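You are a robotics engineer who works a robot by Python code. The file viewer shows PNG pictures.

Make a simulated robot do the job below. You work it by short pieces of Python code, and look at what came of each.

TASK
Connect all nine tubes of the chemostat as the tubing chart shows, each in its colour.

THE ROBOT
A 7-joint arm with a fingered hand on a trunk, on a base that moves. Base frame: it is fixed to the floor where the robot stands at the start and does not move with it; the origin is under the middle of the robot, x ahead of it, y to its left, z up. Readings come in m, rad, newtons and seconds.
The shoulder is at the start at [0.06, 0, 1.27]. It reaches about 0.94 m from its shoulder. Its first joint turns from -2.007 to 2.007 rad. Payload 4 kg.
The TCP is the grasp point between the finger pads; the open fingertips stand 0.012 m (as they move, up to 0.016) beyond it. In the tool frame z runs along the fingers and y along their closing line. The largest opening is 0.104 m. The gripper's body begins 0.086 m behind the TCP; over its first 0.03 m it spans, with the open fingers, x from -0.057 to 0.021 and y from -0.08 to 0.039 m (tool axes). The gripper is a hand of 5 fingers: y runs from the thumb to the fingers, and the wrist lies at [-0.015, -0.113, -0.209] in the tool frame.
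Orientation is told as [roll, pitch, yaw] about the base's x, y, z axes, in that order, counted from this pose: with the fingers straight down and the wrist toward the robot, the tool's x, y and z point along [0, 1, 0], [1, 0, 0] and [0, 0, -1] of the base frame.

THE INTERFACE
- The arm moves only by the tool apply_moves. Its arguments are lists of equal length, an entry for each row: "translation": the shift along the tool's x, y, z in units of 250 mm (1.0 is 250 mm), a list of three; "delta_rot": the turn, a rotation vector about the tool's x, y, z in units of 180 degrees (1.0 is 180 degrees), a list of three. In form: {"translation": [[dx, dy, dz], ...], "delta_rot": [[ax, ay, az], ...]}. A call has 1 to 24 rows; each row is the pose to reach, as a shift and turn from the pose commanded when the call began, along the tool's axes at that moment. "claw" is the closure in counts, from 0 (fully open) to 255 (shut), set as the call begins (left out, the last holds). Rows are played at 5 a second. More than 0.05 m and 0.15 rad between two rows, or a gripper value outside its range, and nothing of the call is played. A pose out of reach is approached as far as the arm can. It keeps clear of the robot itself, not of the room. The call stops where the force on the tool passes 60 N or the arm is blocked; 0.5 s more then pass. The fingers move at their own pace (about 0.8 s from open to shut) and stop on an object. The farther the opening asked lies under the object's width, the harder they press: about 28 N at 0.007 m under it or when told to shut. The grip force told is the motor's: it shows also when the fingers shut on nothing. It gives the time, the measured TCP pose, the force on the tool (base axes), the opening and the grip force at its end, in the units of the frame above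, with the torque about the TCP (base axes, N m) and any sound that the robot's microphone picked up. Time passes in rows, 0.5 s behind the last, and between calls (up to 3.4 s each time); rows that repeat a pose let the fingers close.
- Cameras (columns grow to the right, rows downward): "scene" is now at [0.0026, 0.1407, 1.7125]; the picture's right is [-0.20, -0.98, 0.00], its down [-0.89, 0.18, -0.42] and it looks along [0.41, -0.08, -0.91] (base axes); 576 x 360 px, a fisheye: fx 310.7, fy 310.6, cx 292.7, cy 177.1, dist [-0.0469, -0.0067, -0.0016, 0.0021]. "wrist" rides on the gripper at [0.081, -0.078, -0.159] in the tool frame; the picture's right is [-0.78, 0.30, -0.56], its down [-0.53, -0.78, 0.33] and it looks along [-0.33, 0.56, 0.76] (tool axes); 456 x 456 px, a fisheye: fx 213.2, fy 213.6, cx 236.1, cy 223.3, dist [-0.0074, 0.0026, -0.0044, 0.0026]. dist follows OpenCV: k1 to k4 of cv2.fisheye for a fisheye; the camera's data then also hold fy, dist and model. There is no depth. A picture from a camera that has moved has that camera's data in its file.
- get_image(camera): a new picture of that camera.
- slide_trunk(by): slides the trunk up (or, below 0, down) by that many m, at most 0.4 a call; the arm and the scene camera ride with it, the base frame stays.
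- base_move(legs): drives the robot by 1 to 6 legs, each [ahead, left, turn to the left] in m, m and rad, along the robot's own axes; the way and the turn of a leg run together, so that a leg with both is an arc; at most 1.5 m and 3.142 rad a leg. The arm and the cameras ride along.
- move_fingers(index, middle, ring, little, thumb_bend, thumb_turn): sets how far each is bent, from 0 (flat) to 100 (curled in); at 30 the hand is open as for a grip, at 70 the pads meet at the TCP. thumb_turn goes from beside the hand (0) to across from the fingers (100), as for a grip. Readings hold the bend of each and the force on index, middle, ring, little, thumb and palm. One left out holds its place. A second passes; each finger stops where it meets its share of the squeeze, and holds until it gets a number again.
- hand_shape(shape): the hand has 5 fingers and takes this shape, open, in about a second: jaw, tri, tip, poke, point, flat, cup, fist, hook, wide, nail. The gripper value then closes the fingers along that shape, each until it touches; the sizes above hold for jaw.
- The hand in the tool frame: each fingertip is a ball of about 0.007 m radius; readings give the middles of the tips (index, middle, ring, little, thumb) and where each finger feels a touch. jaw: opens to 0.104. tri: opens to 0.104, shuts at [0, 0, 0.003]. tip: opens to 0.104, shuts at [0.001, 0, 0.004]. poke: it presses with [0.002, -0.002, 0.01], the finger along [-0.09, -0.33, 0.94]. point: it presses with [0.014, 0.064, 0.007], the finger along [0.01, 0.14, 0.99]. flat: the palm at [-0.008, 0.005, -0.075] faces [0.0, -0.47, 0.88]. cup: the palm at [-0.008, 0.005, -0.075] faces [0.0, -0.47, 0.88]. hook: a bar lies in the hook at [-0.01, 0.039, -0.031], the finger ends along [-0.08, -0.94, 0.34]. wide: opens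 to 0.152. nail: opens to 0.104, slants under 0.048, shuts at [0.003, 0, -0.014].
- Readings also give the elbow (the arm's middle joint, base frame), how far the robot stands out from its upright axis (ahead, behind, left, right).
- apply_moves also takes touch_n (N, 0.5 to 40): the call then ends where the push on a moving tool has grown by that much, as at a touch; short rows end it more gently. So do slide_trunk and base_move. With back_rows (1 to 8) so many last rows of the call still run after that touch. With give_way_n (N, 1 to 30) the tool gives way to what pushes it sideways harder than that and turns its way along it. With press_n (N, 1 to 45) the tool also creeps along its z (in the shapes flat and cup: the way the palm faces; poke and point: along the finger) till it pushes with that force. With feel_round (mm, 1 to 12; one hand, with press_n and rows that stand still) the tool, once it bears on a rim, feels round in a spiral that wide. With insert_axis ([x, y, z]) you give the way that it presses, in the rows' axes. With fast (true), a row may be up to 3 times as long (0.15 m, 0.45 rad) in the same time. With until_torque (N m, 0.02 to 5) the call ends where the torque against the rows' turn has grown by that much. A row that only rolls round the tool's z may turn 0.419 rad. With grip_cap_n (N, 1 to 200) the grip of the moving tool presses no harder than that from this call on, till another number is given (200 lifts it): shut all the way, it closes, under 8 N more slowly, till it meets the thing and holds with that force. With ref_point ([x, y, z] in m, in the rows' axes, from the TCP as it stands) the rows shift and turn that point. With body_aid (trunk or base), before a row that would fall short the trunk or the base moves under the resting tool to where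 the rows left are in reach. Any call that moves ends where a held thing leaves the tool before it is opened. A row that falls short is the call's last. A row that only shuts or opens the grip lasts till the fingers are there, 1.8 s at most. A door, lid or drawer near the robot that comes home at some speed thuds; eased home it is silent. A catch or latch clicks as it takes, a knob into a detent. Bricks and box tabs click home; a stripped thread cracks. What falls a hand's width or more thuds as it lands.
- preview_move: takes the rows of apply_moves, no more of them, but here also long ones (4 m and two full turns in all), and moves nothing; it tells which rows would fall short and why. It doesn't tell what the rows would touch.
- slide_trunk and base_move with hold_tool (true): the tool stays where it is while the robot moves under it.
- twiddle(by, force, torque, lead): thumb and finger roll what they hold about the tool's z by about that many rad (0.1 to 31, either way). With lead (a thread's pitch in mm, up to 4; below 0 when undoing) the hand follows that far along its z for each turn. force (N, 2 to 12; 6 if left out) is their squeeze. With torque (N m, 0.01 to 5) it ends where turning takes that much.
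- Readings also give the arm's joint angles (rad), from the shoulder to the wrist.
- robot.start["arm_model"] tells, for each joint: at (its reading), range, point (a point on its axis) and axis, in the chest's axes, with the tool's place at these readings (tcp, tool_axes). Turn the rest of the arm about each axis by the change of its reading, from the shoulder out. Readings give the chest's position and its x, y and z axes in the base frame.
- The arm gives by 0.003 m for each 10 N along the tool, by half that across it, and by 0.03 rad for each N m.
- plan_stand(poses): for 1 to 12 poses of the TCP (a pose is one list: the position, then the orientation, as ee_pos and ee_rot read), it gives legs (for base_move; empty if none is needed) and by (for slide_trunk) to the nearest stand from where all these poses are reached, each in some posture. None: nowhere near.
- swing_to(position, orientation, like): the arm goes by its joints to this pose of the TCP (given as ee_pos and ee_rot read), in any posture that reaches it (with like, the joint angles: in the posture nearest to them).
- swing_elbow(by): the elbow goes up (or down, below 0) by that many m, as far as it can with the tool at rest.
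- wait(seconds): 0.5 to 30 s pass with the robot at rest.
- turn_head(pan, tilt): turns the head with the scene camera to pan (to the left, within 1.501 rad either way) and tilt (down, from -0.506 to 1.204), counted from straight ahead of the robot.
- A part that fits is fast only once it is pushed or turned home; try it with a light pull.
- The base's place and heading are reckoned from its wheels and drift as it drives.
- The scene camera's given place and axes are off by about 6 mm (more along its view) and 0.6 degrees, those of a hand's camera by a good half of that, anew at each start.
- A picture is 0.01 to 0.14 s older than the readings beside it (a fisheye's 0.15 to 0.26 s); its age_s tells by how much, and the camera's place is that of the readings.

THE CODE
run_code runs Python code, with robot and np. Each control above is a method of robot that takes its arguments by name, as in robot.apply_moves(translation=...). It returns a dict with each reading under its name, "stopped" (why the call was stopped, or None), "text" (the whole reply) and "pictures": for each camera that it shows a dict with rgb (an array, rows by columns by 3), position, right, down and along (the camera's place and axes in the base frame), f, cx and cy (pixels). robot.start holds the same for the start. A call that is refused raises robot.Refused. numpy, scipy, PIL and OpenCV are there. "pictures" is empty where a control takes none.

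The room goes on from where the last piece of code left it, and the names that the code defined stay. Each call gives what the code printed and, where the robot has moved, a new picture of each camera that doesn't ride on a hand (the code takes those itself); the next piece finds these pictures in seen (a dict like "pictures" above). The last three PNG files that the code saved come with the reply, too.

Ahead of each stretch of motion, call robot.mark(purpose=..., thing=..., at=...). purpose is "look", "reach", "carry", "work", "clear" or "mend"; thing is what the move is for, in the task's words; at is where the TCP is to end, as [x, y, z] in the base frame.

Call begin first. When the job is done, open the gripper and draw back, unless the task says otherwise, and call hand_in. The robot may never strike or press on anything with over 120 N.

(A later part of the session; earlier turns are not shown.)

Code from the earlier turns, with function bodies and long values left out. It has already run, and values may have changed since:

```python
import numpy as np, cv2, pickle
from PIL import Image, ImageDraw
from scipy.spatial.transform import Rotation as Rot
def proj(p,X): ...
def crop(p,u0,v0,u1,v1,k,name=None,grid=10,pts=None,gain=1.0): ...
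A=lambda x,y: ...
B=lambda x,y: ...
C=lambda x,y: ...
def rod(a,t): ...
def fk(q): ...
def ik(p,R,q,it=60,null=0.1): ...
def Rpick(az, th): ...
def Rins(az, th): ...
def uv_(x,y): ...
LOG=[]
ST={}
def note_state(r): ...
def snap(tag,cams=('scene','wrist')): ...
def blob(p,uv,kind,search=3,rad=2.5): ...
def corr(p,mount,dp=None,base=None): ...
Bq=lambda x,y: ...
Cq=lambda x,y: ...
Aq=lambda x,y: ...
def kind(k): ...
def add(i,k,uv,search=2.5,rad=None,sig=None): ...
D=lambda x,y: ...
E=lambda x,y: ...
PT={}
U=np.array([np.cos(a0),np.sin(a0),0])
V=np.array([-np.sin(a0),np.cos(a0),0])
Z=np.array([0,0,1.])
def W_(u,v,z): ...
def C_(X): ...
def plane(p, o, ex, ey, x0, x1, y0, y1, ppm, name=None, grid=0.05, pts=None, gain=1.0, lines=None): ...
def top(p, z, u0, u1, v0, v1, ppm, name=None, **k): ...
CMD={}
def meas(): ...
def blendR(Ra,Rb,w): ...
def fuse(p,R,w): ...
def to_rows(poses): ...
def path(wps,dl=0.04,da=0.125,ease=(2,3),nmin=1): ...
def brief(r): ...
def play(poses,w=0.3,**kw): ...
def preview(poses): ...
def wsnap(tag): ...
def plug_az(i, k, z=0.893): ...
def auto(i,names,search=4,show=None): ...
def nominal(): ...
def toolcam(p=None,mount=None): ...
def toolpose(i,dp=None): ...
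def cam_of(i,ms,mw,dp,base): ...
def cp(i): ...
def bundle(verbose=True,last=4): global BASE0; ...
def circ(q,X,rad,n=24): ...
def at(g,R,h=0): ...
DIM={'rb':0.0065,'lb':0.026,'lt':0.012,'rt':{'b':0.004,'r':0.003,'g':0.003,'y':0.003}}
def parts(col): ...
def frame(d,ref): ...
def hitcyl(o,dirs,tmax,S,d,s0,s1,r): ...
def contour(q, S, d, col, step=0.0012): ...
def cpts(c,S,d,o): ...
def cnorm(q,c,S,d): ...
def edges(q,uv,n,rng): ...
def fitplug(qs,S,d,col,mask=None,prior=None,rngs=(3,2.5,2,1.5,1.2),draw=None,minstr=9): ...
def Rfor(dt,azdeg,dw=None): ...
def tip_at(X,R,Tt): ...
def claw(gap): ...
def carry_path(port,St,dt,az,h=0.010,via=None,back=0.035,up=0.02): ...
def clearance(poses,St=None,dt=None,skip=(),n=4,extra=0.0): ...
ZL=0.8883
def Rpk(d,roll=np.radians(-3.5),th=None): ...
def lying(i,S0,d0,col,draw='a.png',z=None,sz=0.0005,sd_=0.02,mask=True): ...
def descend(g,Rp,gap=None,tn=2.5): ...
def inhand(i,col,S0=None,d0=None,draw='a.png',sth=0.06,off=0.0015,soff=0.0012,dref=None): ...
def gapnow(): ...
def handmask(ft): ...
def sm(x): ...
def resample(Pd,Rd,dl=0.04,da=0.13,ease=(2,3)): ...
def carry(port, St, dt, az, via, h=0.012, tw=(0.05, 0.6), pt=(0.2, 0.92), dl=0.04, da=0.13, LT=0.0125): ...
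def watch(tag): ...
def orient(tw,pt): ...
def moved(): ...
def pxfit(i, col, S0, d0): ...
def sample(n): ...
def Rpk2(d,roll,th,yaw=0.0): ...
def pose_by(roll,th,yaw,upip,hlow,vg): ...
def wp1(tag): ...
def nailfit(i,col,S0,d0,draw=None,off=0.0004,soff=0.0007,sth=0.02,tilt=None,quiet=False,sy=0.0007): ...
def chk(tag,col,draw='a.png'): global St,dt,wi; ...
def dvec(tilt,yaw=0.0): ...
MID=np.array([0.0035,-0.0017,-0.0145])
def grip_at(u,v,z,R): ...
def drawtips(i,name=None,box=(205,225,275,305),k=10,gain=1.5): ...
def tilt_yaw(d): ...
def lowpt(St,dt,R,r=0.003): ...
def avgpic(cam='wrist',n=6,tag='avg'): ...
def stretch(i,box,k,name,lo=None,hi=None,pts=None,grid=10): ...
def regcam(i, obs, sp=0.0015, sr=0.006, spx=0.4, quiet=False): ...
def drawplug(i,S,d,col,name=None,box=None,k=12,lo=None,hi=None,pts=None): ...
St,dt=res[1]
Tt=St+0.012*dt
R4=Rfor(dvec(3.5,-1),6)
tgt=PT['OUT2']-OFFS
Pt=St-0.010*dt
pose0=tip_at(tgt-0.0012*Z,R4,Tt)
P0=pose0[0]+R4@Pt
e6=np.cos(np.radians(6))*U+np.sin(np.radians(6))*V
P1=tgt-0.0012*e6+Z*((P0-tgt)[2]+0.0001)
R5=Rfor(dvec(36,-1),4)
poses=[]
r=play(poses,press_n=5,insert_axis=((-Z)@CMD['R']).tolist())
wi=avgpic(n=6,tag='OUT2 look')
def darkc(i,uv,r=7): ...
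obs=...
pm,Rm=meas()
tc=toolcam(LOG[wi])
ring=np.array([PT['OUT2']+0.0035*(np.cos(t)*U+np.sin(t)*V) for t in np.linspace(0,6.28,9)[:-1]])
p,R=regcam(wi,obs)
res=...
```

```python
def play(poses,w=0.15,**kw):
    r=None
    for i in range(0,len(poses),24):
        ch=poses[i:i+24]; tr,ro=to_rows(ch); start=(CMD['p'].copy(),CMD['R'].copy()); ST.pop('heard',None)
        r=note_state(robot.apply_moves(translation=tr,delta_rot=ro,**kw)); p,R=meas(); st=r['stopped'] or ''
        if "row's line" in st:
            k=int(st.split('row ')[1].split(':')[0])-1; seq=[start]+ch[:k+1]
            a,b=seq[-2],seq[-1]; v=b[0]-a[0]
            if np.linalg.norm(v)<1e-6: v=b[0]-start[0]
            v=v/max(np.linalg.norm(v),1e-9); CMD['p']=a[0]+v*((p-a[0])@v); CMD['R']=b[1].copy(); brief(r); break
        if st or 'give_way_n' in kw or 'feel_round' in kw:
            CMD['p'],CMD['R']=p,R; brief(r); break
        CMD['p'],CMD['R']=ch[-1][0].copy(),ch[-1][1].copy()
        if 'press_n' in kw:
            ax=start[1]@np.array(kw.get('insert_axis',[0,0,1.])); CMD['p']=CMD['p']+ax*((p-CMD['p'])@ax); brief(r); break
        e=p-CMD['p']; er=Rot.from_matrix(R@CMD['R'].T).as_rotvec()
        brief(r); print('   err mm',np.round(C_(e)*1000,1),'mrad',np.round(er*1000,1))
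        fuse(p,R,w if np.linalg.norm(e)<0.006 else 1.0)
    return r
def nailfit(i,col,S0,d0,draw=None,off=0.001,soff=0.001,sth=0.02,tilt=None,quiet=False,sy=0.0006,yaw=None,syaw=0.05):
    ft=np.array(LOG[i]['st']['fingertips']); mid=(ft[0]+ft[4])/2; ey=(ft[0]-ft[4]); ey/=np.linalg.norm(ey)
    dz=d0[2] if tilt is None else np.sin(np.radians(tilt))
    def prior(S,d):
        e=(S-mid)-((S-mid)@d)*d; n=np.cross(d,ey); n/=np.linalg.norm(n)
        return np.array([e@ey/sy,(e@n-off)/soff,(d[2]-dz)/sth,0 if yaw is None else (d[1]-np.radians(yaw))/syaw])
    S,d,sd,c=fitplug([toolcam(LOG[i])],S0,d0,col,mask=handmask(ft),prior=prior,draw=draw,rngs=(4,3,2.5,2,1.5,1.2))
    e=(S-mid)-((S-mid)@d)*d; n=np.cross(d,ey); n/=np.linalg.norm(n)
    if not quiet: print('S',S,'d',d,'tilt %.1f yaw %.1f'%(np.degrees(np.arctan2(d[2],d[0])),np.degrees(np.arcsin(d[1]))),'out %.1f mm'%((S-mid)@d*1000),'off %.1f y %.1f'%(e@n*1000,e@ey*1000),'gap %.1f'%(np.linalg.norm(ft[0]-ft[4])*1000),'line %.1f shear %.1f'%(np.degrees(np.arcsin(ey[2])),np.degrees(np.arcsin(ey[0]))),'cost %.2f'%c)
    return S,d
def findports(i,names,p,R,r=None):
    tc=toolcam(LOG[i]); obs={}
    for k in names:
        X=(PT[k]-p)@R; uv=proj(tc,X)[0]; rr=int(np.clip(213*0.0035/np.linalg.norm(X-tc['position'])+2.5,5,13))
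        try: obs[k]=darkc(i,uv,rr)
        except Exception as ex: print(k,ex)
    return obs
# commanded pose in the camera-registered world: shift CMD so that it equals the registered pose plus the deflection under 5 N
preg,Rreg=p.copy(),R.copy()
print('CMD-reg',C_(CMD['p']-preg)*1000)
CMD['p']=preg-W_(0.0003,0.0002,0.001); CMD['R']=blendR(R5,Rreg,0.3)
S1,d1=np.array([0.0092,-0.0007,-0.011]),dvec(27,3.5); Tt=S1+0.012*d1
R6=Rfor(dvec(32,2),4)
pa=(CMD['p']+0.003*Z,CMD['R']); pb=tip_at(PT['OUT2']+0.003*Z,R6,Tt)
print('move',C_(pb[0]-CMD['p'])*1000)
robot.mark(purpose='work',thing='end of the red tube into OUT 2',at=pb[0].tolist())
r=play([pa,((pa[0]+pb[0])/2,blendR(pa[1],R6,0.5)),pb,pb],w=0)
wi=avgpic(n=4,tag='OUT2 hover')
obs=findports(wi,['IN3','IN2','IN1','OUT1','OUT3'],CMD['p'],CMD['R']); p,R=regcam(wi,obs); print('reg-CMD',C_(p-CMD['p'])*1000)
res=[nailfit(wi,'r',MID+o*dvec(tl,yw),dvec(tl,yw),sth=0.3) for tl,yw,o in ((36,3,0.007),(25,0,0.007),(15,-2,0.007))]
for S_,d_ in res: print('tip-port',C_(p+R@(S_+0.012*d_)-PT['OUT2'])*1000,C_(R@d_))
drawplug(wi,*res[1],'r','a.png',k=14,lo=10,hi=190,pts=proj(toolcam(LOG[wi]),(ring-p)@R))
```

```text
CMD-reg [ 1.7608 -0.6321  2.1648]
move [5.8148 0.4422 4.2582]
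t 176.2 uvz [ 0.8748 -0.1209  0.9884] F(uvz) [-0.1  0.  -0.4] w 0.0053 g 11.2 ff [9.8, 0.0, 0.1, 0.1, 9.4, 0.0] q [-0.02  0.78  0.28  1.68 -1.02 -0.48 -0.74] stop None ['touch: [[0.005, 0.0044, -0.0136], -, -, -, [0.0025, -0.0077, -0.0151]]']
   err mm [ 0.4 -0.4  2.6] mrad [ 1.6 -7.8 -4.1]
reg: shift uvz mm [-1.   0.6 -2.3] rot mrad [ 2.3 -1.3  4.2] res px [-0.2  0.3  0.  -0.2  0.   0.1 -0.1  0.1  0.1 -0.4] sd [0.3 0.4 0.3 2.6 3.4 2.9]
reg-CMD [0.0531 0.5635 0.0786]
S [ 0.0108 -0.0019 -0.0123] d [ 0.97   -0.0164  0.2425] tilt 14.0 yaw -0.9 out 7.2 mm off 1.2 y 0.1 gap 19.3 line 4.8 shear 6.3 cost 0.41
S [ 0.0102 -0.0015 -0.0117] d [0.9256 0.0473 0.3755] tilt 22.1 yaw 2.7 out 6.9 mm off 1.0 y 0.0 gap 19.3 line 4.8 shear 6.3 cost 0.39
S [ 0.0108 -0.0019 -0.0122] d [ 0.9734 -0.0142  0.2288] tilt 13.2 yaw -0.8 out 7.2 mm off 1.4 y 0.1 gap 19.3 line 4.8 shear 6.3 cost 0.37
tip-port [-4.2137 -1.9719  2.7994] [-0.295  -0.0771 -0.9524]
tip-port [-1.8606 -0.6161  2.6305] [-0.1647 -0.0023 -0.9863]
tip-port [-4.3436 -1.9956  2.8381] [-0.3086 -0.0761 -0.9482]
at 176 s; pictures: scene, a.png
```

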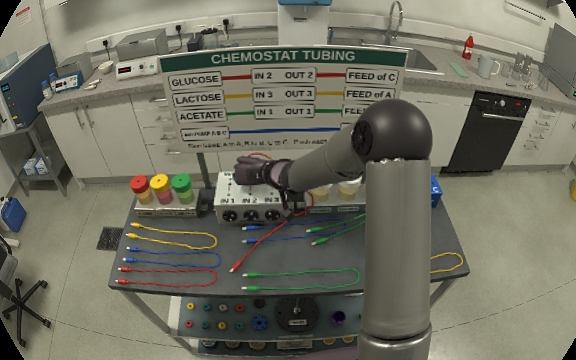

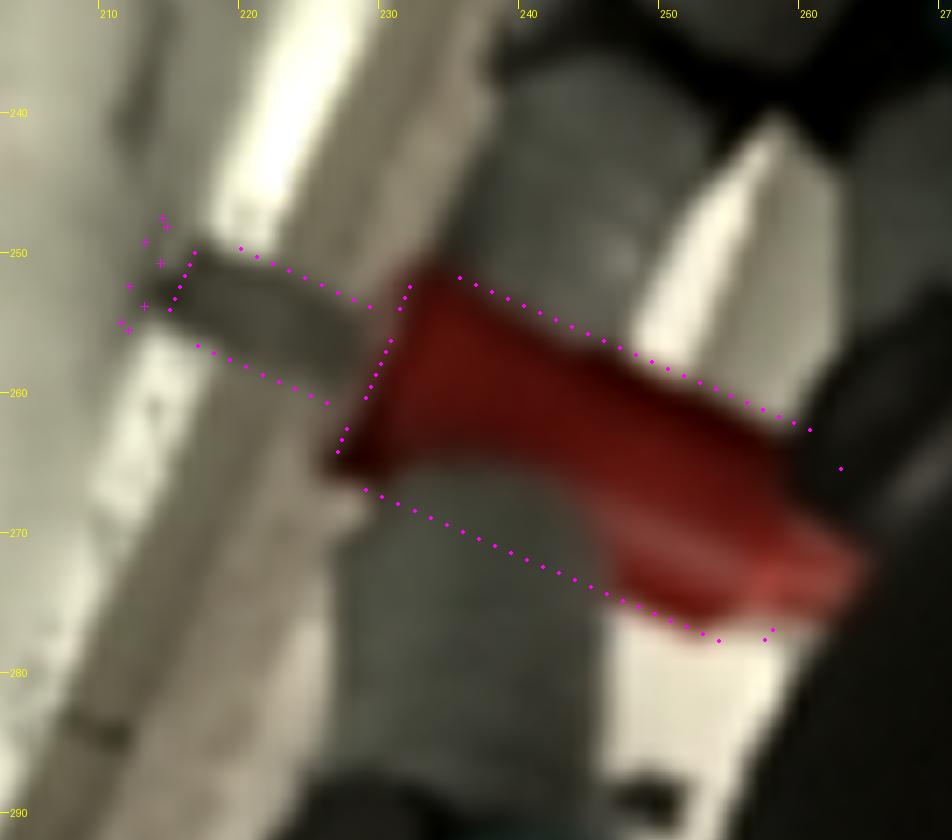

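```python
wi=avgpic(n=10,tag='OUT2 hover')
def chanview(i,box,k,f,lo,hi):
    p=dict(LOG[i]); im=p.get('rgbf',p['rgb'].astype(np.float32)); g=f(im)
    p['rgb']=np.repeat(np.clip((g-lo)/(hi-lo)*255,0,255).astype(np.uint8)[...,None],3,2); return crop(p,*box,k,None,grid=5)
def circles(I,i,S,d,col,box,k,colr):
    tc=toolcam(LOG[i]); D_=ImageDraw.Draw(I); a,b=frame(d,np.array(tc['position'])-S)
    for s,r in ((0,DIM['rb']),(0,DIM['rt'][col]),(DIM['lt'],DIM['rt'][col]),(-DIM['lb'],DIM['rb'])):
        P=np.array([S+s*d+r*(np.cos(t)*a+np.sin(t)*b) for t in np.linspace(0,6.283,37)])
        for x,y in (proj(tc,P)-box[:2])*k: D_.ellipse([x-1.2,y-1.2,x+1.2,y+1.2],fill=colr)
box=(208,242,244,272); k=20
I=Image.new('RGB',(1440,1200))
A1=stretch(wi,box,k,None,10,130,grid=5); I.paste(A1,(0,0))
I.paste(chanview(wi,box,k,lambda im:im[...,1],5,90),(720,0))
for j,(S_,d_) in enumerate(res[:2]):
    A2=A1.copy(); circles(A2,wi,S_,d_,'r',box,k,(0,255,255)); I.paste(A2,(720*j,600))
I.save('a.png')
```

```text
at 176 s; pictures: a.png
```

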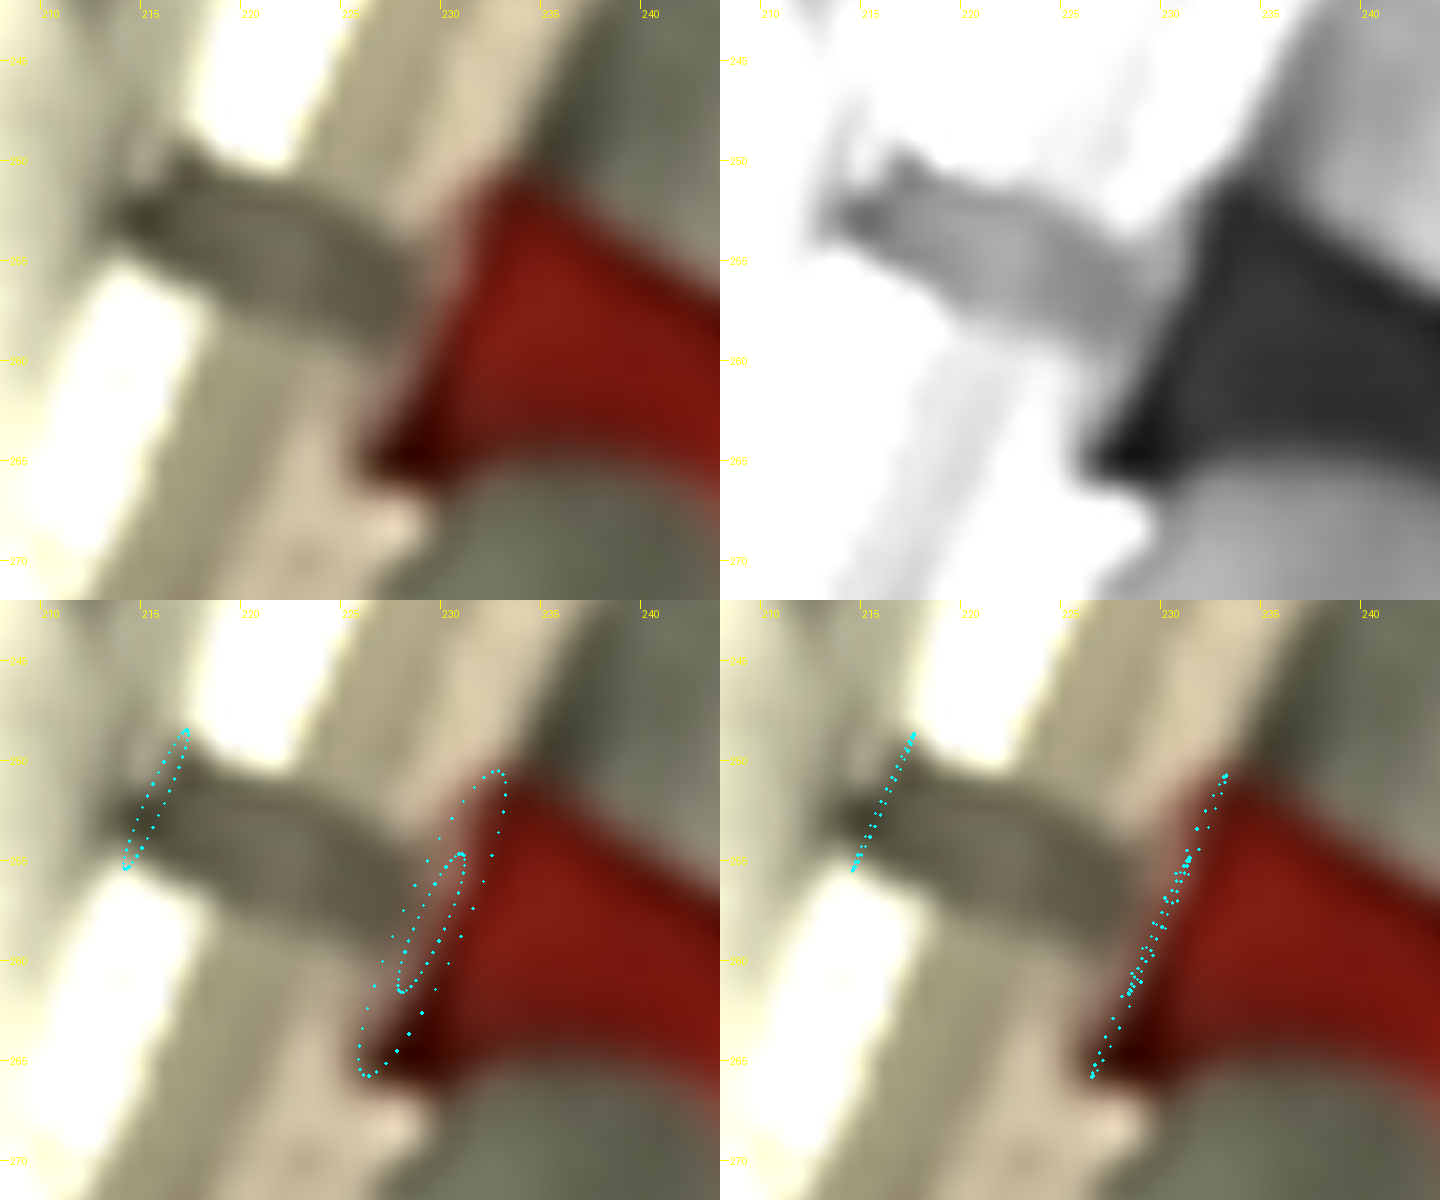

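```python
obs=findports(wi,['IN3','IN2','IN1','OUT1','OUT3'],CMD['p'],CMD['R']); p,R=regcam(wi,obs); fuse(p,R,0.8)
St,dt=nailfit(wi,'r',MID+0.007*dvec(18,0.5),dvec(18,0.5),sth=0.01); Tt=St+0.012*dt
print('tip-port',C_(p+R@Tt-PT['OUT2'])*1000)
R7=Rfor(dvec(25,tilt_yaw(dt)[1]),4)
poses=[tip_at(PT['OUT2']+h*Z+(1-f)*(p+R@Tt-PT['OUT2'])*[1,1,0],blendR(CMD['R'],R7,f),Tt) for f,h in ((0.5,0.003),(1,0.0025),(1,0.0015),(1,0.0005),(1,0),(1,0),(1,0),(1,0),(1,0),(1,0),(1,0))]
r=play(poses[:3],w=0)
r=play(poses[3:],press_n=3,insert_axis=((-Z)@CMD['R']).tolist())
print(r['fingertips'][0],r['fingertips'][4],r['touch'],r.get('heard'),'cmd tip-port',C_(CMD['p']+CMD['R']@Tt-PT['OUT2'])*1000)
wi=avgpic(n=4,tag='OUT2 press')
S_,d_=nailfit(wi,'r',St,dt,sth=0.01)
drawplug(wi,St,dt,'r','a.png',k=14,lo=10,hi=190)
crop(cp(wi),0,0,456,456,2.2,'w.png',grid=50,gain=1.1,pts=proj(cp(wi),[PT[k] for k in('OUT1','OUT2','OUT3','IN1','IN2','IN3')]))
```

```text
reg: shift uvz mm [-1.   0.6 -2.3] rot mrad [ 2.3 -1.3  4.1] res px [-0.2  0.3  0.1 -0.2  0.   0.1 -0.1  0.1  0.1 -0.4] sd [0.3 0.4 0.3 2.6 3.4 2.9]
S [ 0.0106 -0.0017 -0.0125] d [ 0.9503 -0.0205  0.3106] tilt 18.1 yaw -1.2 out 7.0 mm off 0.6 y 0.3 gap 19.3 line 4.8 shear 6.3 cost 0.40
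tip-port [-3.4815 -1.7417  2.8287]
t 177.3 uvz [ 0.8766 -0.1205  0.9897] F(uvz) [-0.2  0.4 -0.4] w 0.0053 g 11.5 ff [9.7, 0.0, 0.0, 0.1, 9.3, 0.0] q [-0.06  0.81  0.22  1.72 -0.78 -0.65 -0.97] stop None ['touch: [[0.0053, 0.0046, -0.0137], -, -, -, [0.0026, -0.0066, -0.0154]]']
   err mm [ 0.2 -0.8  3. ] mrad [-2.8  2.5 -2. ]
t 179.4 uvz [ 0.8775 -0.12    0.9846] F(uvz) [0.1 0.1 3.3] w 0.0052 g 11.3 ff [9.5, 0.0, 0.0, 0.0, 9.2, 0.0] q [-0.06  0.82  0.22  1.72 -0.77 -0.65 -0.97] stop None ['mean force: [0.44, 0.04, 3.23]', 'touch: [[0.005, 0.005, -0.0129], -, -, -, [0.0027, -0.0069, -0.0145]]']
[0.0049, 0.0078, -0.0146] [0.003, -0.0113, -0.0153] [[0.005, 0.005, -0.0129], None, None, None, [0.0027, -0.0069, -0.0145]] None cmd tip-port [ 0.      0.     -0.6262]
S [ 0.0096 -0.0019 -0.0115] d [ 0.9493 -0.0056  0.3144] tilt 18.3 yaw -0.3 out 6.4 mm off 1.5 y -0.1 gap 19.2 line 2.1 shear 5.7 cost 0.45
at 179 s; pictures: scene, a.png, w.png
```

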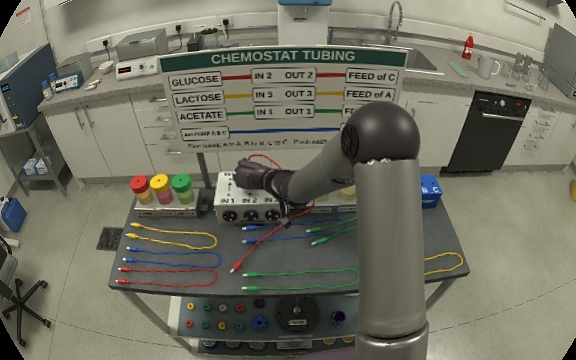

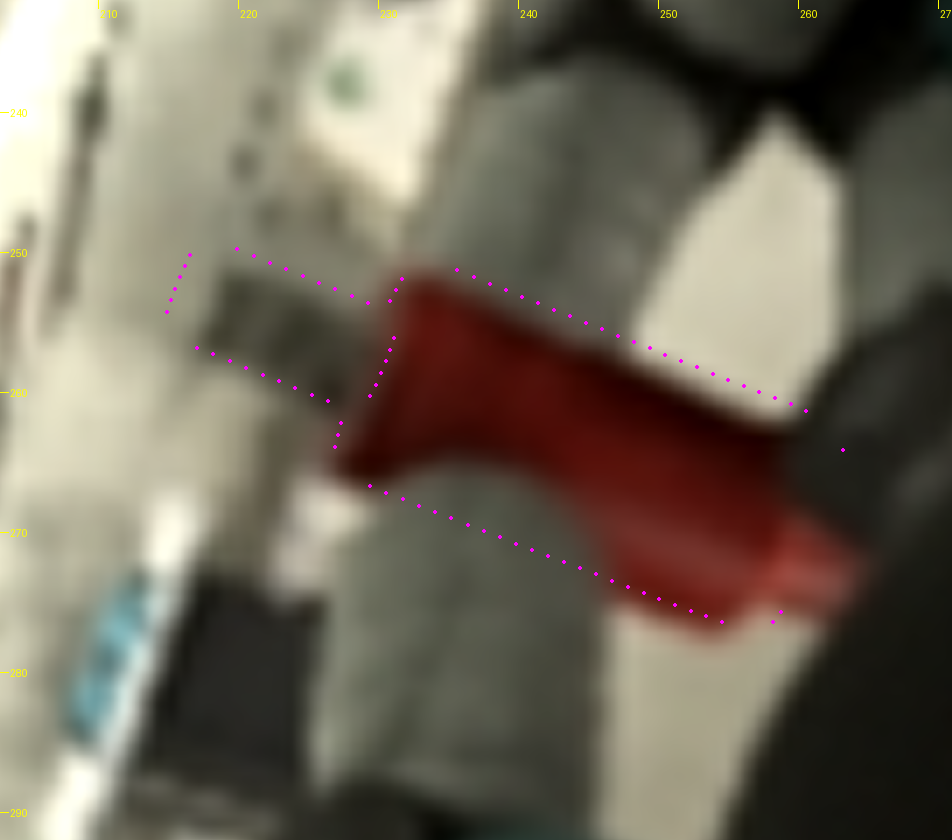

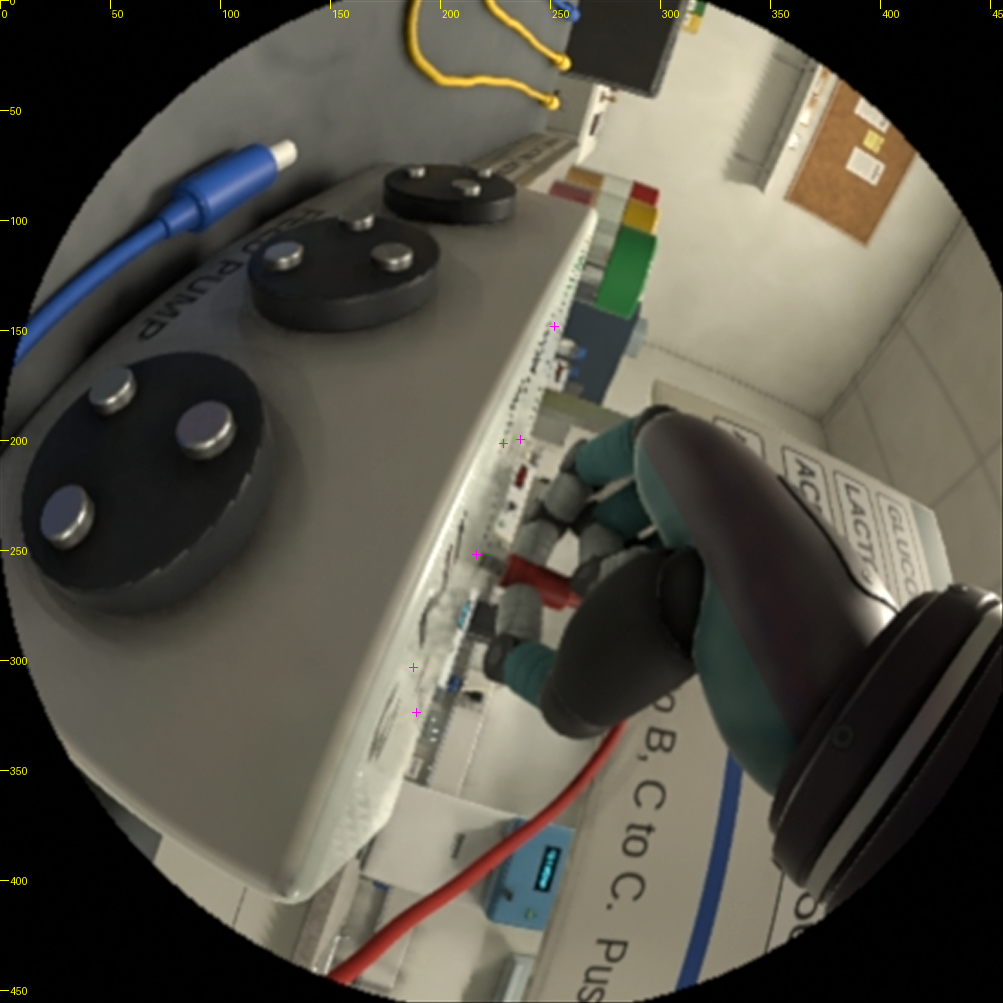

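```python
z0=meas()[0][2]
ps=(CMD['p']-0.001*e6,CMD['R'].copy())
r=play([ps]*8,press_n=9,insert_axis=((-Z)@CMD['R']).tolist(),claw=255,grip_cap_n=18)
print('sank',(z0-meas()[0][2])*1000,r['fingertips'][0],r['fingertips'][4],r['touch'],r.get('heard'))
wi=avgpic(n=2,tag='OUT2 press2')
drawplug(wi,St,dt,'r','a.png',k=14,lo=10,hi=190)
crop(cp(wi),0,0,456,456,2.2,'w.png',grid=50,gain=1.1)
```

```text
t 181.2 uvz [ 0.8771 -0.1214  0.9809] F(uvz) [-0.8 -0.4  7.1] w 0.0059 g 17.5 ff [16.0, 0.0, 0.1, 0.0, 17.2, 0.1] q [-0.06  0.83  0.21  1.72 -0.77 -0.66 -0.98] stop None ['mean force: [0.26, -0.77, 5.75]', 'touch: [[0.0047, 0.0068, -0.0141], -, -, -, [0.0029, -0.0068, -0.0161]]']
sank 3.7000000000000366 [0.0049, 0.0078, -0.0146] [0.0032, -0.0112, -0.0164] [[0.0047, 0.0068, -0.0141], None, None, None, [0.0029, -0.0068, -0.0161]] None
at 182 s; pictures: scene, a.png, w.png
```

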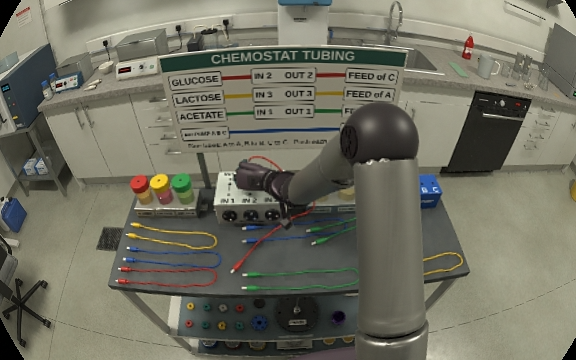

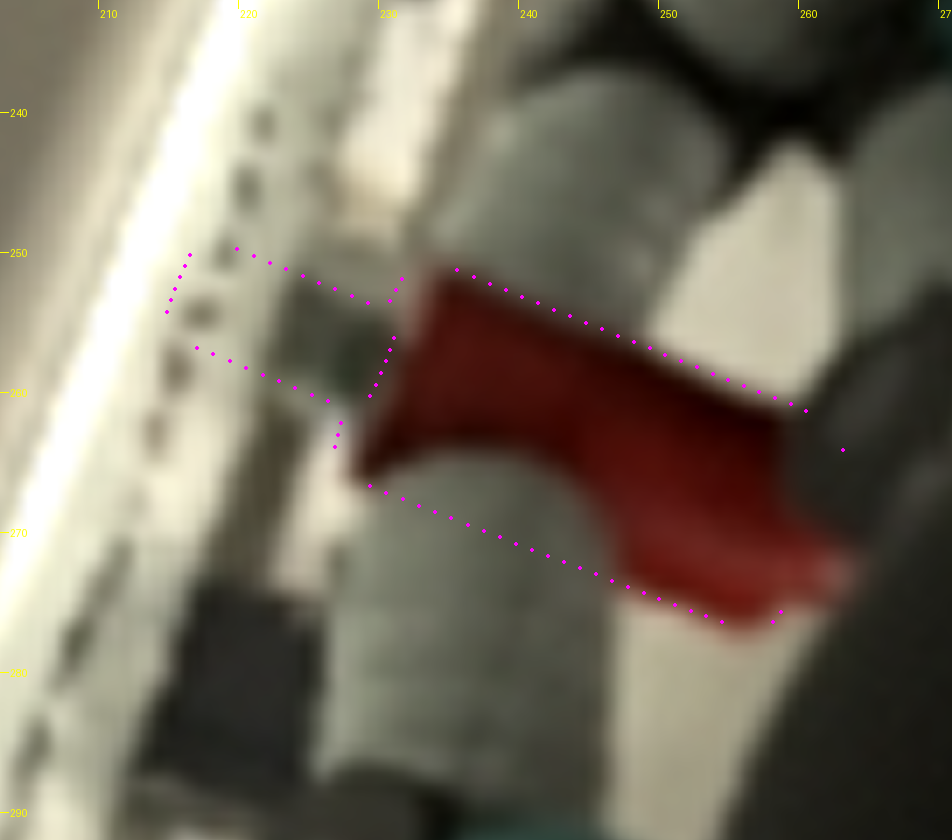

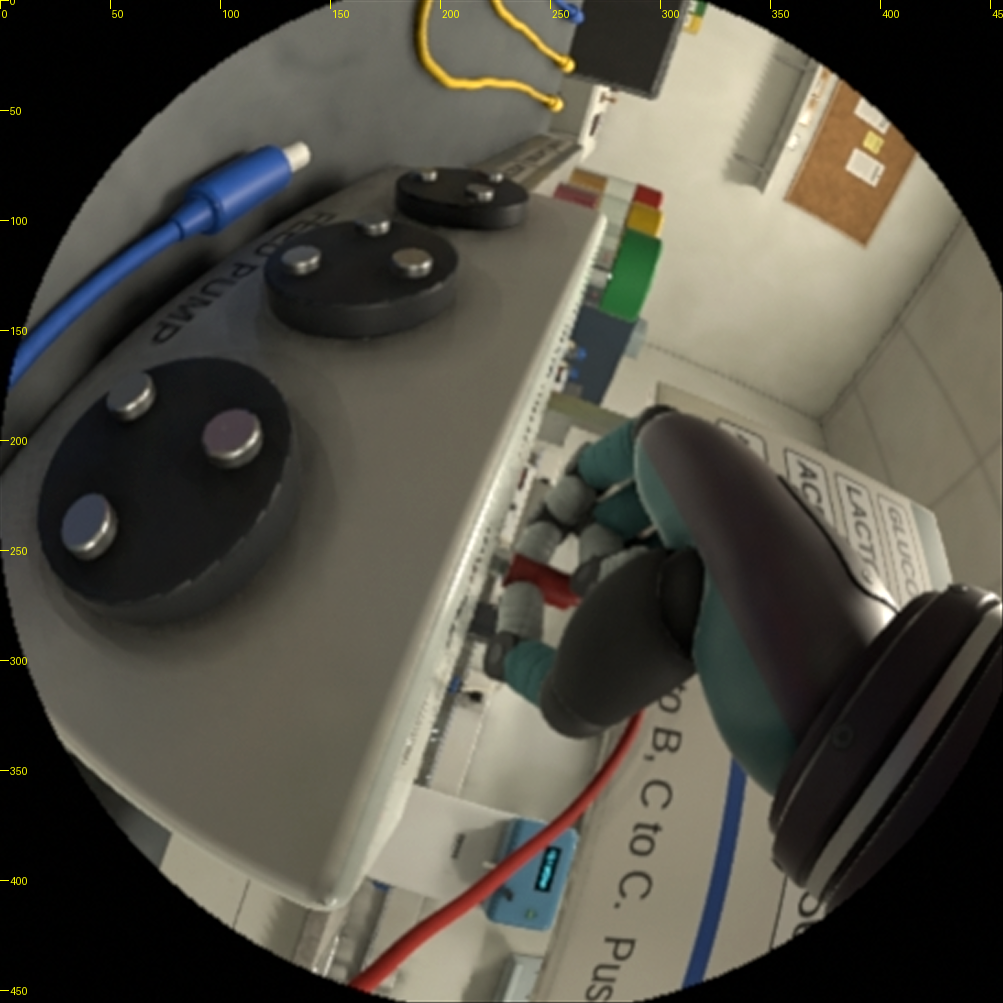

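```python
ps=(CMD['p'].copy(),CMD['R'].copy())
r=play([ps]*8,press_n=14,insert_axis=((-Z)@CMD['R']).tolist(),claw=255,grip_cap_n=24)
print('sank',(z0-meas()[0][2])*1000,r['fingertips'][0],r['fingertips'][4],r['touch'],r.get('heard'))
wi=avgpic(n=2,tag='OUT2 press3')
drawplug(wi,St,dt,'r','a.png',k=14,lo=10,hi=190)
crop(cp(wi),0,0,456,456,2.2,'w.png',grid=50,gain=1.1)
```

```text
t 183.3 uvz [ 0.8776 -0.1195  0.9786] F(uvz) [-1.6 -1.4 12.2] w 0.0059 g 24.1 ff [21.8, 0.1, 0.0, 0.0, 23.0, 0.0] q [-0.06  0.84  0.21  1.72 -0.76 -0.67 -0.99] stop None ['mean force: [0.13, -1.13, 11.93]', 'touch: [[0.0038, 0.0056, -0.014], -, -, -, [0.0024, -0.0072, -0.016]]']
sank 6.000000000000005 [0.0049, 0.0078, -0.0146] [0.0019, -0.0115, -0.0164] [[0.0038, 0.0056, -0.014], None, None, None, [0.0024, -0.0072, -0.016]] None
at 183 s; pictures: scene, a.png, w.png
```

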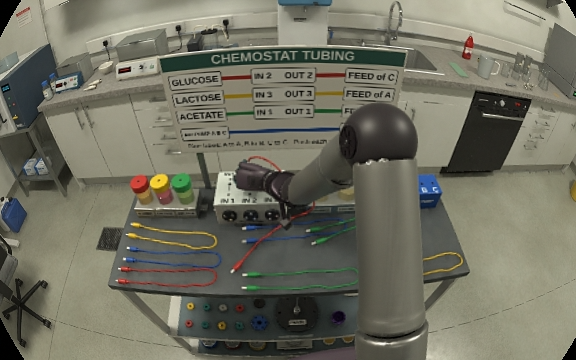

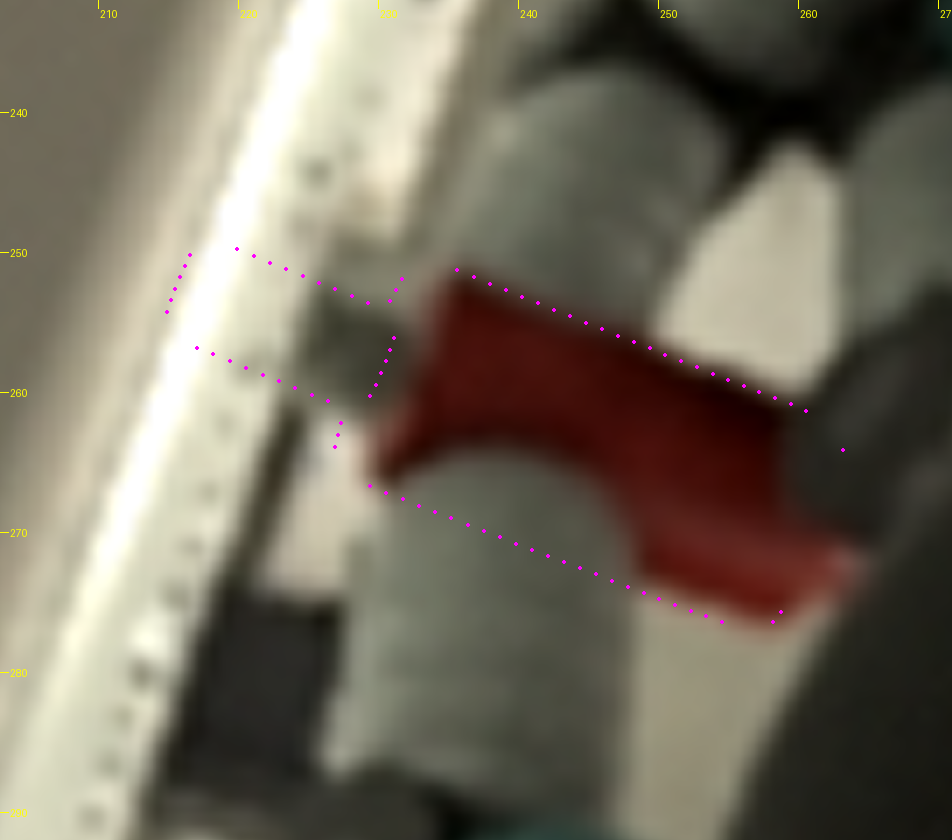

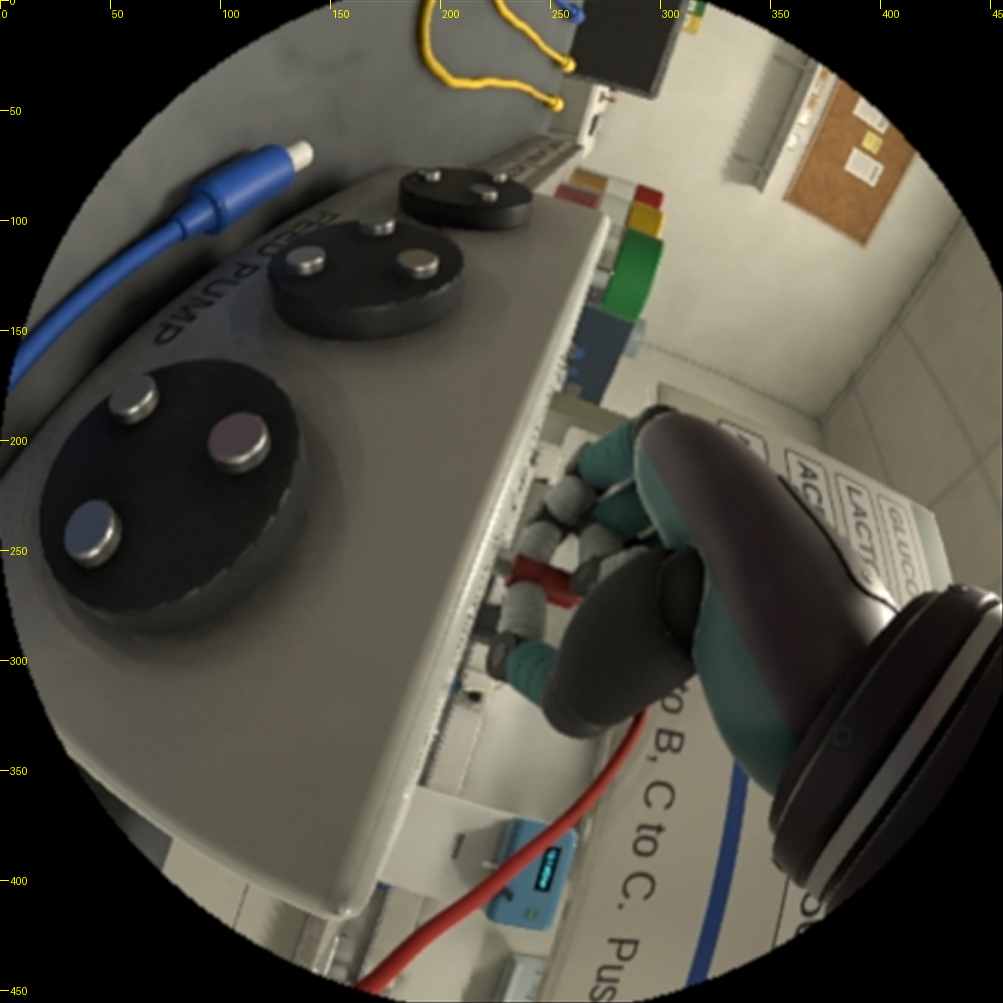

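```python
def wrench(at_,n=3):
    F=[];T=[];P=[]
    for k in range(n):
        r=note_state(robot.wait(seconds=0.5)); F.append(r.get('mean force',r['contact_force'])); T.append(r['torque']); P.append(r['ee_pos'])
    F=np.mean(F,0); Tm=np.mean(T,0); M=Tm-np.cross(at_-CMD['p'],F)
    print('F uvz',np.round(C_(F),2),'M about point uvz',np.round(C_(M),3),'sd',np.round(np.std(T,0)/np.sqrt(n),3),r.get('heard')); return F,M
print(r['text'])
F,M=wrench(PT['OUT2']-0.003*Z,3)
wi=avgpic(n=2,tag='OUT2 press3')
S_,d_=nailfit(wi,'r',St-0.002*dt,dt,sth=0.1)
print('dir',C_(CMD['R']@d_),'S-port',C_(CMD['p']+CMD['R']@S_-PT['OUT2'])*1000)
drawplug(wi,S_,d_,'r','a.png',k=14,lo=10,hi=190)
```

```text
time: 183.3
ee_pos: [0.8598, 0.2128, 0.9786]
ee_rot: [-1.135, -0.024, 2.009]
contact_force: [-1.0, -1.9, 12.2]
mean force: [0.13, -1.13, 11.93]
torque: [-0.08, 0.17, 0.02]
width: 0.0059
grasp_force: 24.1
shape: nail
bend: [75.0, 100.0, 100.0, 100.0, 50.0, 100.0]
finger forces: [21.8, 0.1, 0.0, 0.0, 23.0, 0.0]
fingertips: [[0.0049, 0.0078, -0.0146], [-0.0093, -0.0023, -0.0582], [-0.0247, -0.0037, -0.0653], [-0.0374, -0.0055, -0.0705], [0.0019, -0.0115, -0.0164]]
touch: [[0.0038, 0.0056, -0.014], -, -, -, [0.0024, -0.0072, -0.016]]
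joint angles: [-0.065, 0.836, 0.211, 1.717, -0.764, -0.67, -0.986]
elbow: [0.6043, -0.1193, 1.3642]
joints allow a turn about the tool's z of: [4.887, -0.524]
trunk travel left (down, up): [-0.711, 0.279]
robot x, y, heading: [0.3192, -0.2571, 0.392]
stands out: [0.679, 0.276, 0.277, 0.276]
chest position: [0.3164, -0.257, 1.1308]
chest axes: [[0.9243, 0.3817, -0.0005], [-0.3817, 0.9243, -0.0004], [0.0003, 0.0006, 1.0]]
head pan, tilt: [-0.052, 0.782]
F uvz [-0.81 -1.31 13.65] M about point uvz [ 0.044 -0.048  0.008] sd [0.018 0.005 0.007] None
S [ 0.0081 -0.0019 -0.0125] d [ 0.9442 -0.0096  0.3292] tilt 19.2 yaw -0.5 out 5.5 mm off 1.3 y 0.0 gap 19.6 line 5.3 shear 8.8 cost 0.40
dir [-0.1012  0.0047 -0.9949] S-port [ 1.4996 -0.2299  7.5679]
at 185 s; pictures: scene, a.png
```

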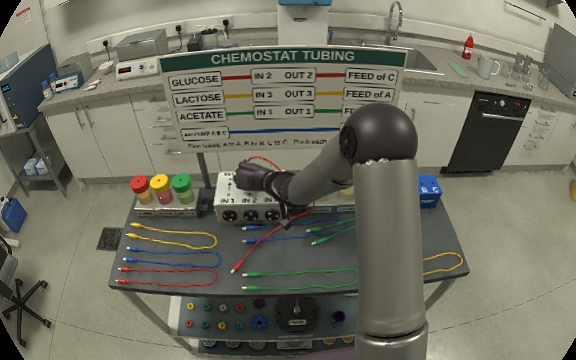

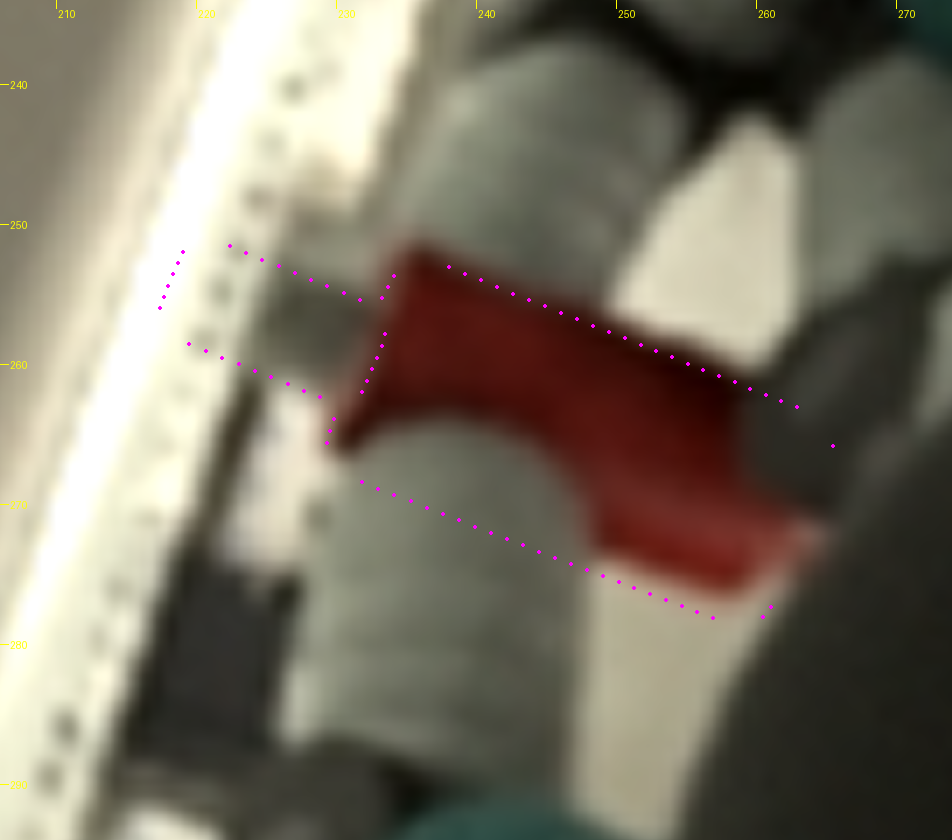

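```python
def about(pose,c,rv):
    Q=Rot.from_rotvec(rv).as_matrix(); return (c+Q@(pose[0]-c),Q@pose[1])
c=PT['OUT2']-0.003*Z; ps=(CMD['p'].copy(),CMD['R'].copy()); rv=np.radians(3.5*U-6*V)
poses=[about(ps,c,rv*f) for f in (0.15,0.35,0.55,0.75,0.9,1,1,1,1,1)]
z0=meas()[0][2]
r=play(poses,press_n=11,insert_axis=((-Z)@CMD['R']).tolist())
print('sank',(z0-meas()[0][2])*1000,r['fingertips'][0],r['fingertips'][4],r['touch'],r.get('heard'))
F,M=wrench(c,2)
wi=avgpic(n=2,tag='OUT2 press4')
drawplug(wi,S_,d_,'r','a.png',k=14,lo=10,hi=190)
crop(cp(wi),0,0,456,456,2.2,'w.png',grid=50,gain=1.1)
```

```text
t 187.1 uvz [ 0.876  -0.121   0.9804] F(uvz) [-0.5 -1.3 10.6] w 0.0061 g 24.5 ff [22.2, 0.0, 0.0, 0.0, 21.5, 0.0] q [-0.07  0.88  0.19  1.75 -0.68 -0.85 -1.11] stop None ['mean force: [0.07, -0.81, 10.2]', 'touch: [[0.004, 0.0059, -0.0146], -, -, -, [0.003, -0.0064, -0.0164]]']
sank -1.8000000000000238 [0.0049, 0.0078, -0.0146] [0.0025, -0.0108, -0.0157] [[0.004, 0.0059, -0.0146], None, None, None, [0.003, -0.0064, -0.0164]] None
F uvz [ 0.61 -1.13 10.34] M about point uvz [ 0.002 -0.007 -0.008] sd [0.    0.004 0.014] None
at 188 s; pictures: scene, a.png, w.png
```

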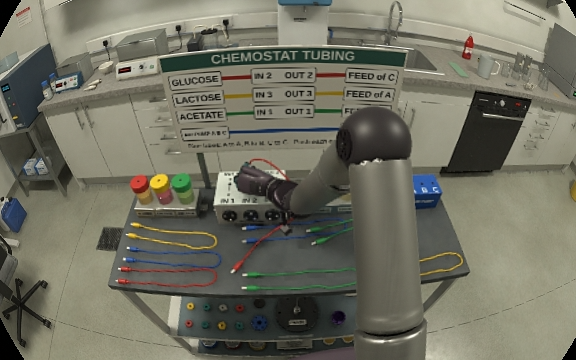

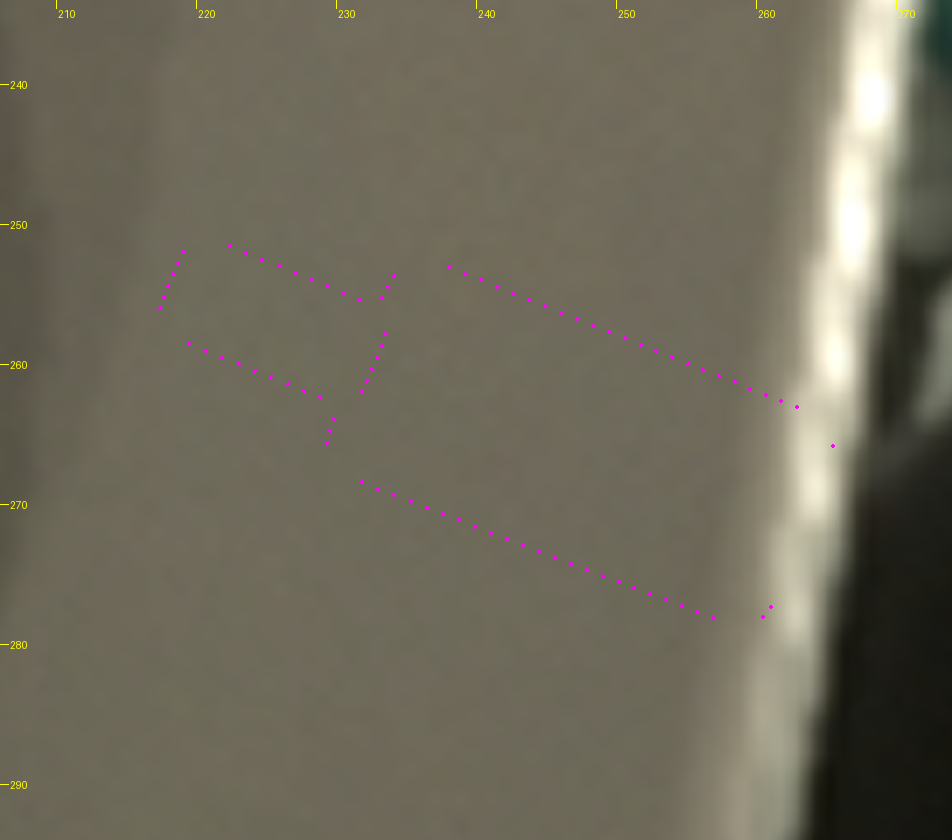

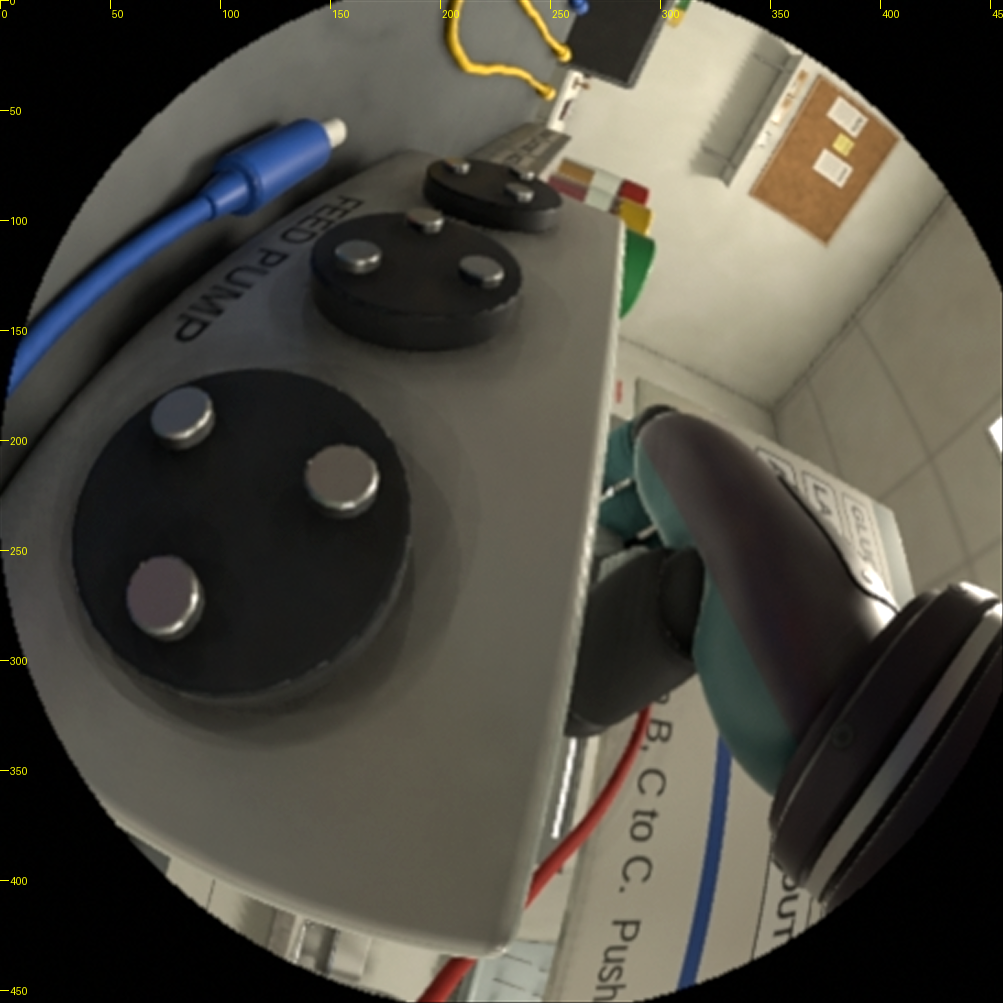

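```python
ps=(CMD['p'].copy(),CMD['R'].copy()); z0=meas()[0][2]
r=play([ps]*8,press_n=20,insert_axis=((-Z)@CMD['R']).tolist(),claw=255,grip_cap_n=28)
print('sank',(z0-meas()[0][2])*1000,r['fingertips'][0],r['fingertips'][4],r['touch'],r.get('heard'))
F,M=wrench(c,2)
```

```text
t 190.2 uvz [ 0.8752 -0.1224  0.9735] F(uvz) [-1.7 -2.2 19.3] w 0.0053 g 27.4 ff [31.2, 0.1, 0.1, 0.0, 26.6, 0.1] q [-0.07  0.9   0.19  1.74 -0.67 -0.86 -1.12] stop None ['mean force: [-0.91, -1.71, 15.09]', 'touch: [[0.0032, 0.006, -0.0129], -, -, -, [0.0011, -0.0053, -0.0153]]', 'heard: snap']
sank 6.799999999999917 [0.0049, 0.0078, -0.0146] [0.0011, -0.0101, -0.0173] [[0.0032, 0.006, -0.0129], None, None, None, [0.0011, -0.0053, -0.0153]] snap
F uvz [-1.66 -2.12 19.88] M about point uvz [ 0.126 -0.071 -0.028] sd [0.011 0.004 0.007] None
at 191 s; pictures: scene
```

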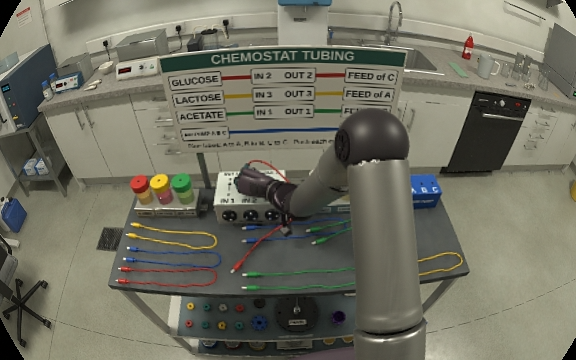

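```python
ps=(CMD['p'].copy(),CMD['R'].copy()); z0=meas()[0][2]
robot.mark(purpose='work',thing='light pull on the red tube at OUT 2',at=(ps[0]+0.005*Z).tolist())
r=play([(ps[0]+h*Z,ps[1]) for h in (0.0015,0.003,0.0045,0.0055,0.0055,0.0055)],claw=255,grip_cap_n=12,w=0)
print('rose',(meas()[0][2]-z0)*1000,r.get('heard'),r['mean force'])
si=avgpic('scene',4,'top')
top(cp(si),ZL,0.50,0.80,-0.76,0.32,1400,'a.png',grid=0.05,gain=1.3)
top(cp(si),ZL,0.53,0.78,-0.45,0.0,3000,'b.png',grid=0.02,gain=1.3)
```

```text
t 192.4 uvz [ 0.875  -0.121   0.9737] F(uvz) [-1.8 -1.3 10.1] w 0.0058 g 12.9 ff [14.0, 0.0, 0.1, 0.0, 14.1, 0.0] q [-0.07  0.9   0.19  1.75 -0.67 -0.86 -1.12] stop None ['mean force: [-0.89, -1.29, 10.59]', 'touch: [[0.0042, 0.0062, -0.0146], -, -, -, [0.0006, -0.0075, -0.0158]]']
   err mm [ 1.1 -0.3 -5.3] mrad [ 3.7  1.7 -3.2]
rose 0.19999999999997797 None [-0.89, -1.29, 10.59]
at 192 s; pictures: scene, a.png, b.png
```

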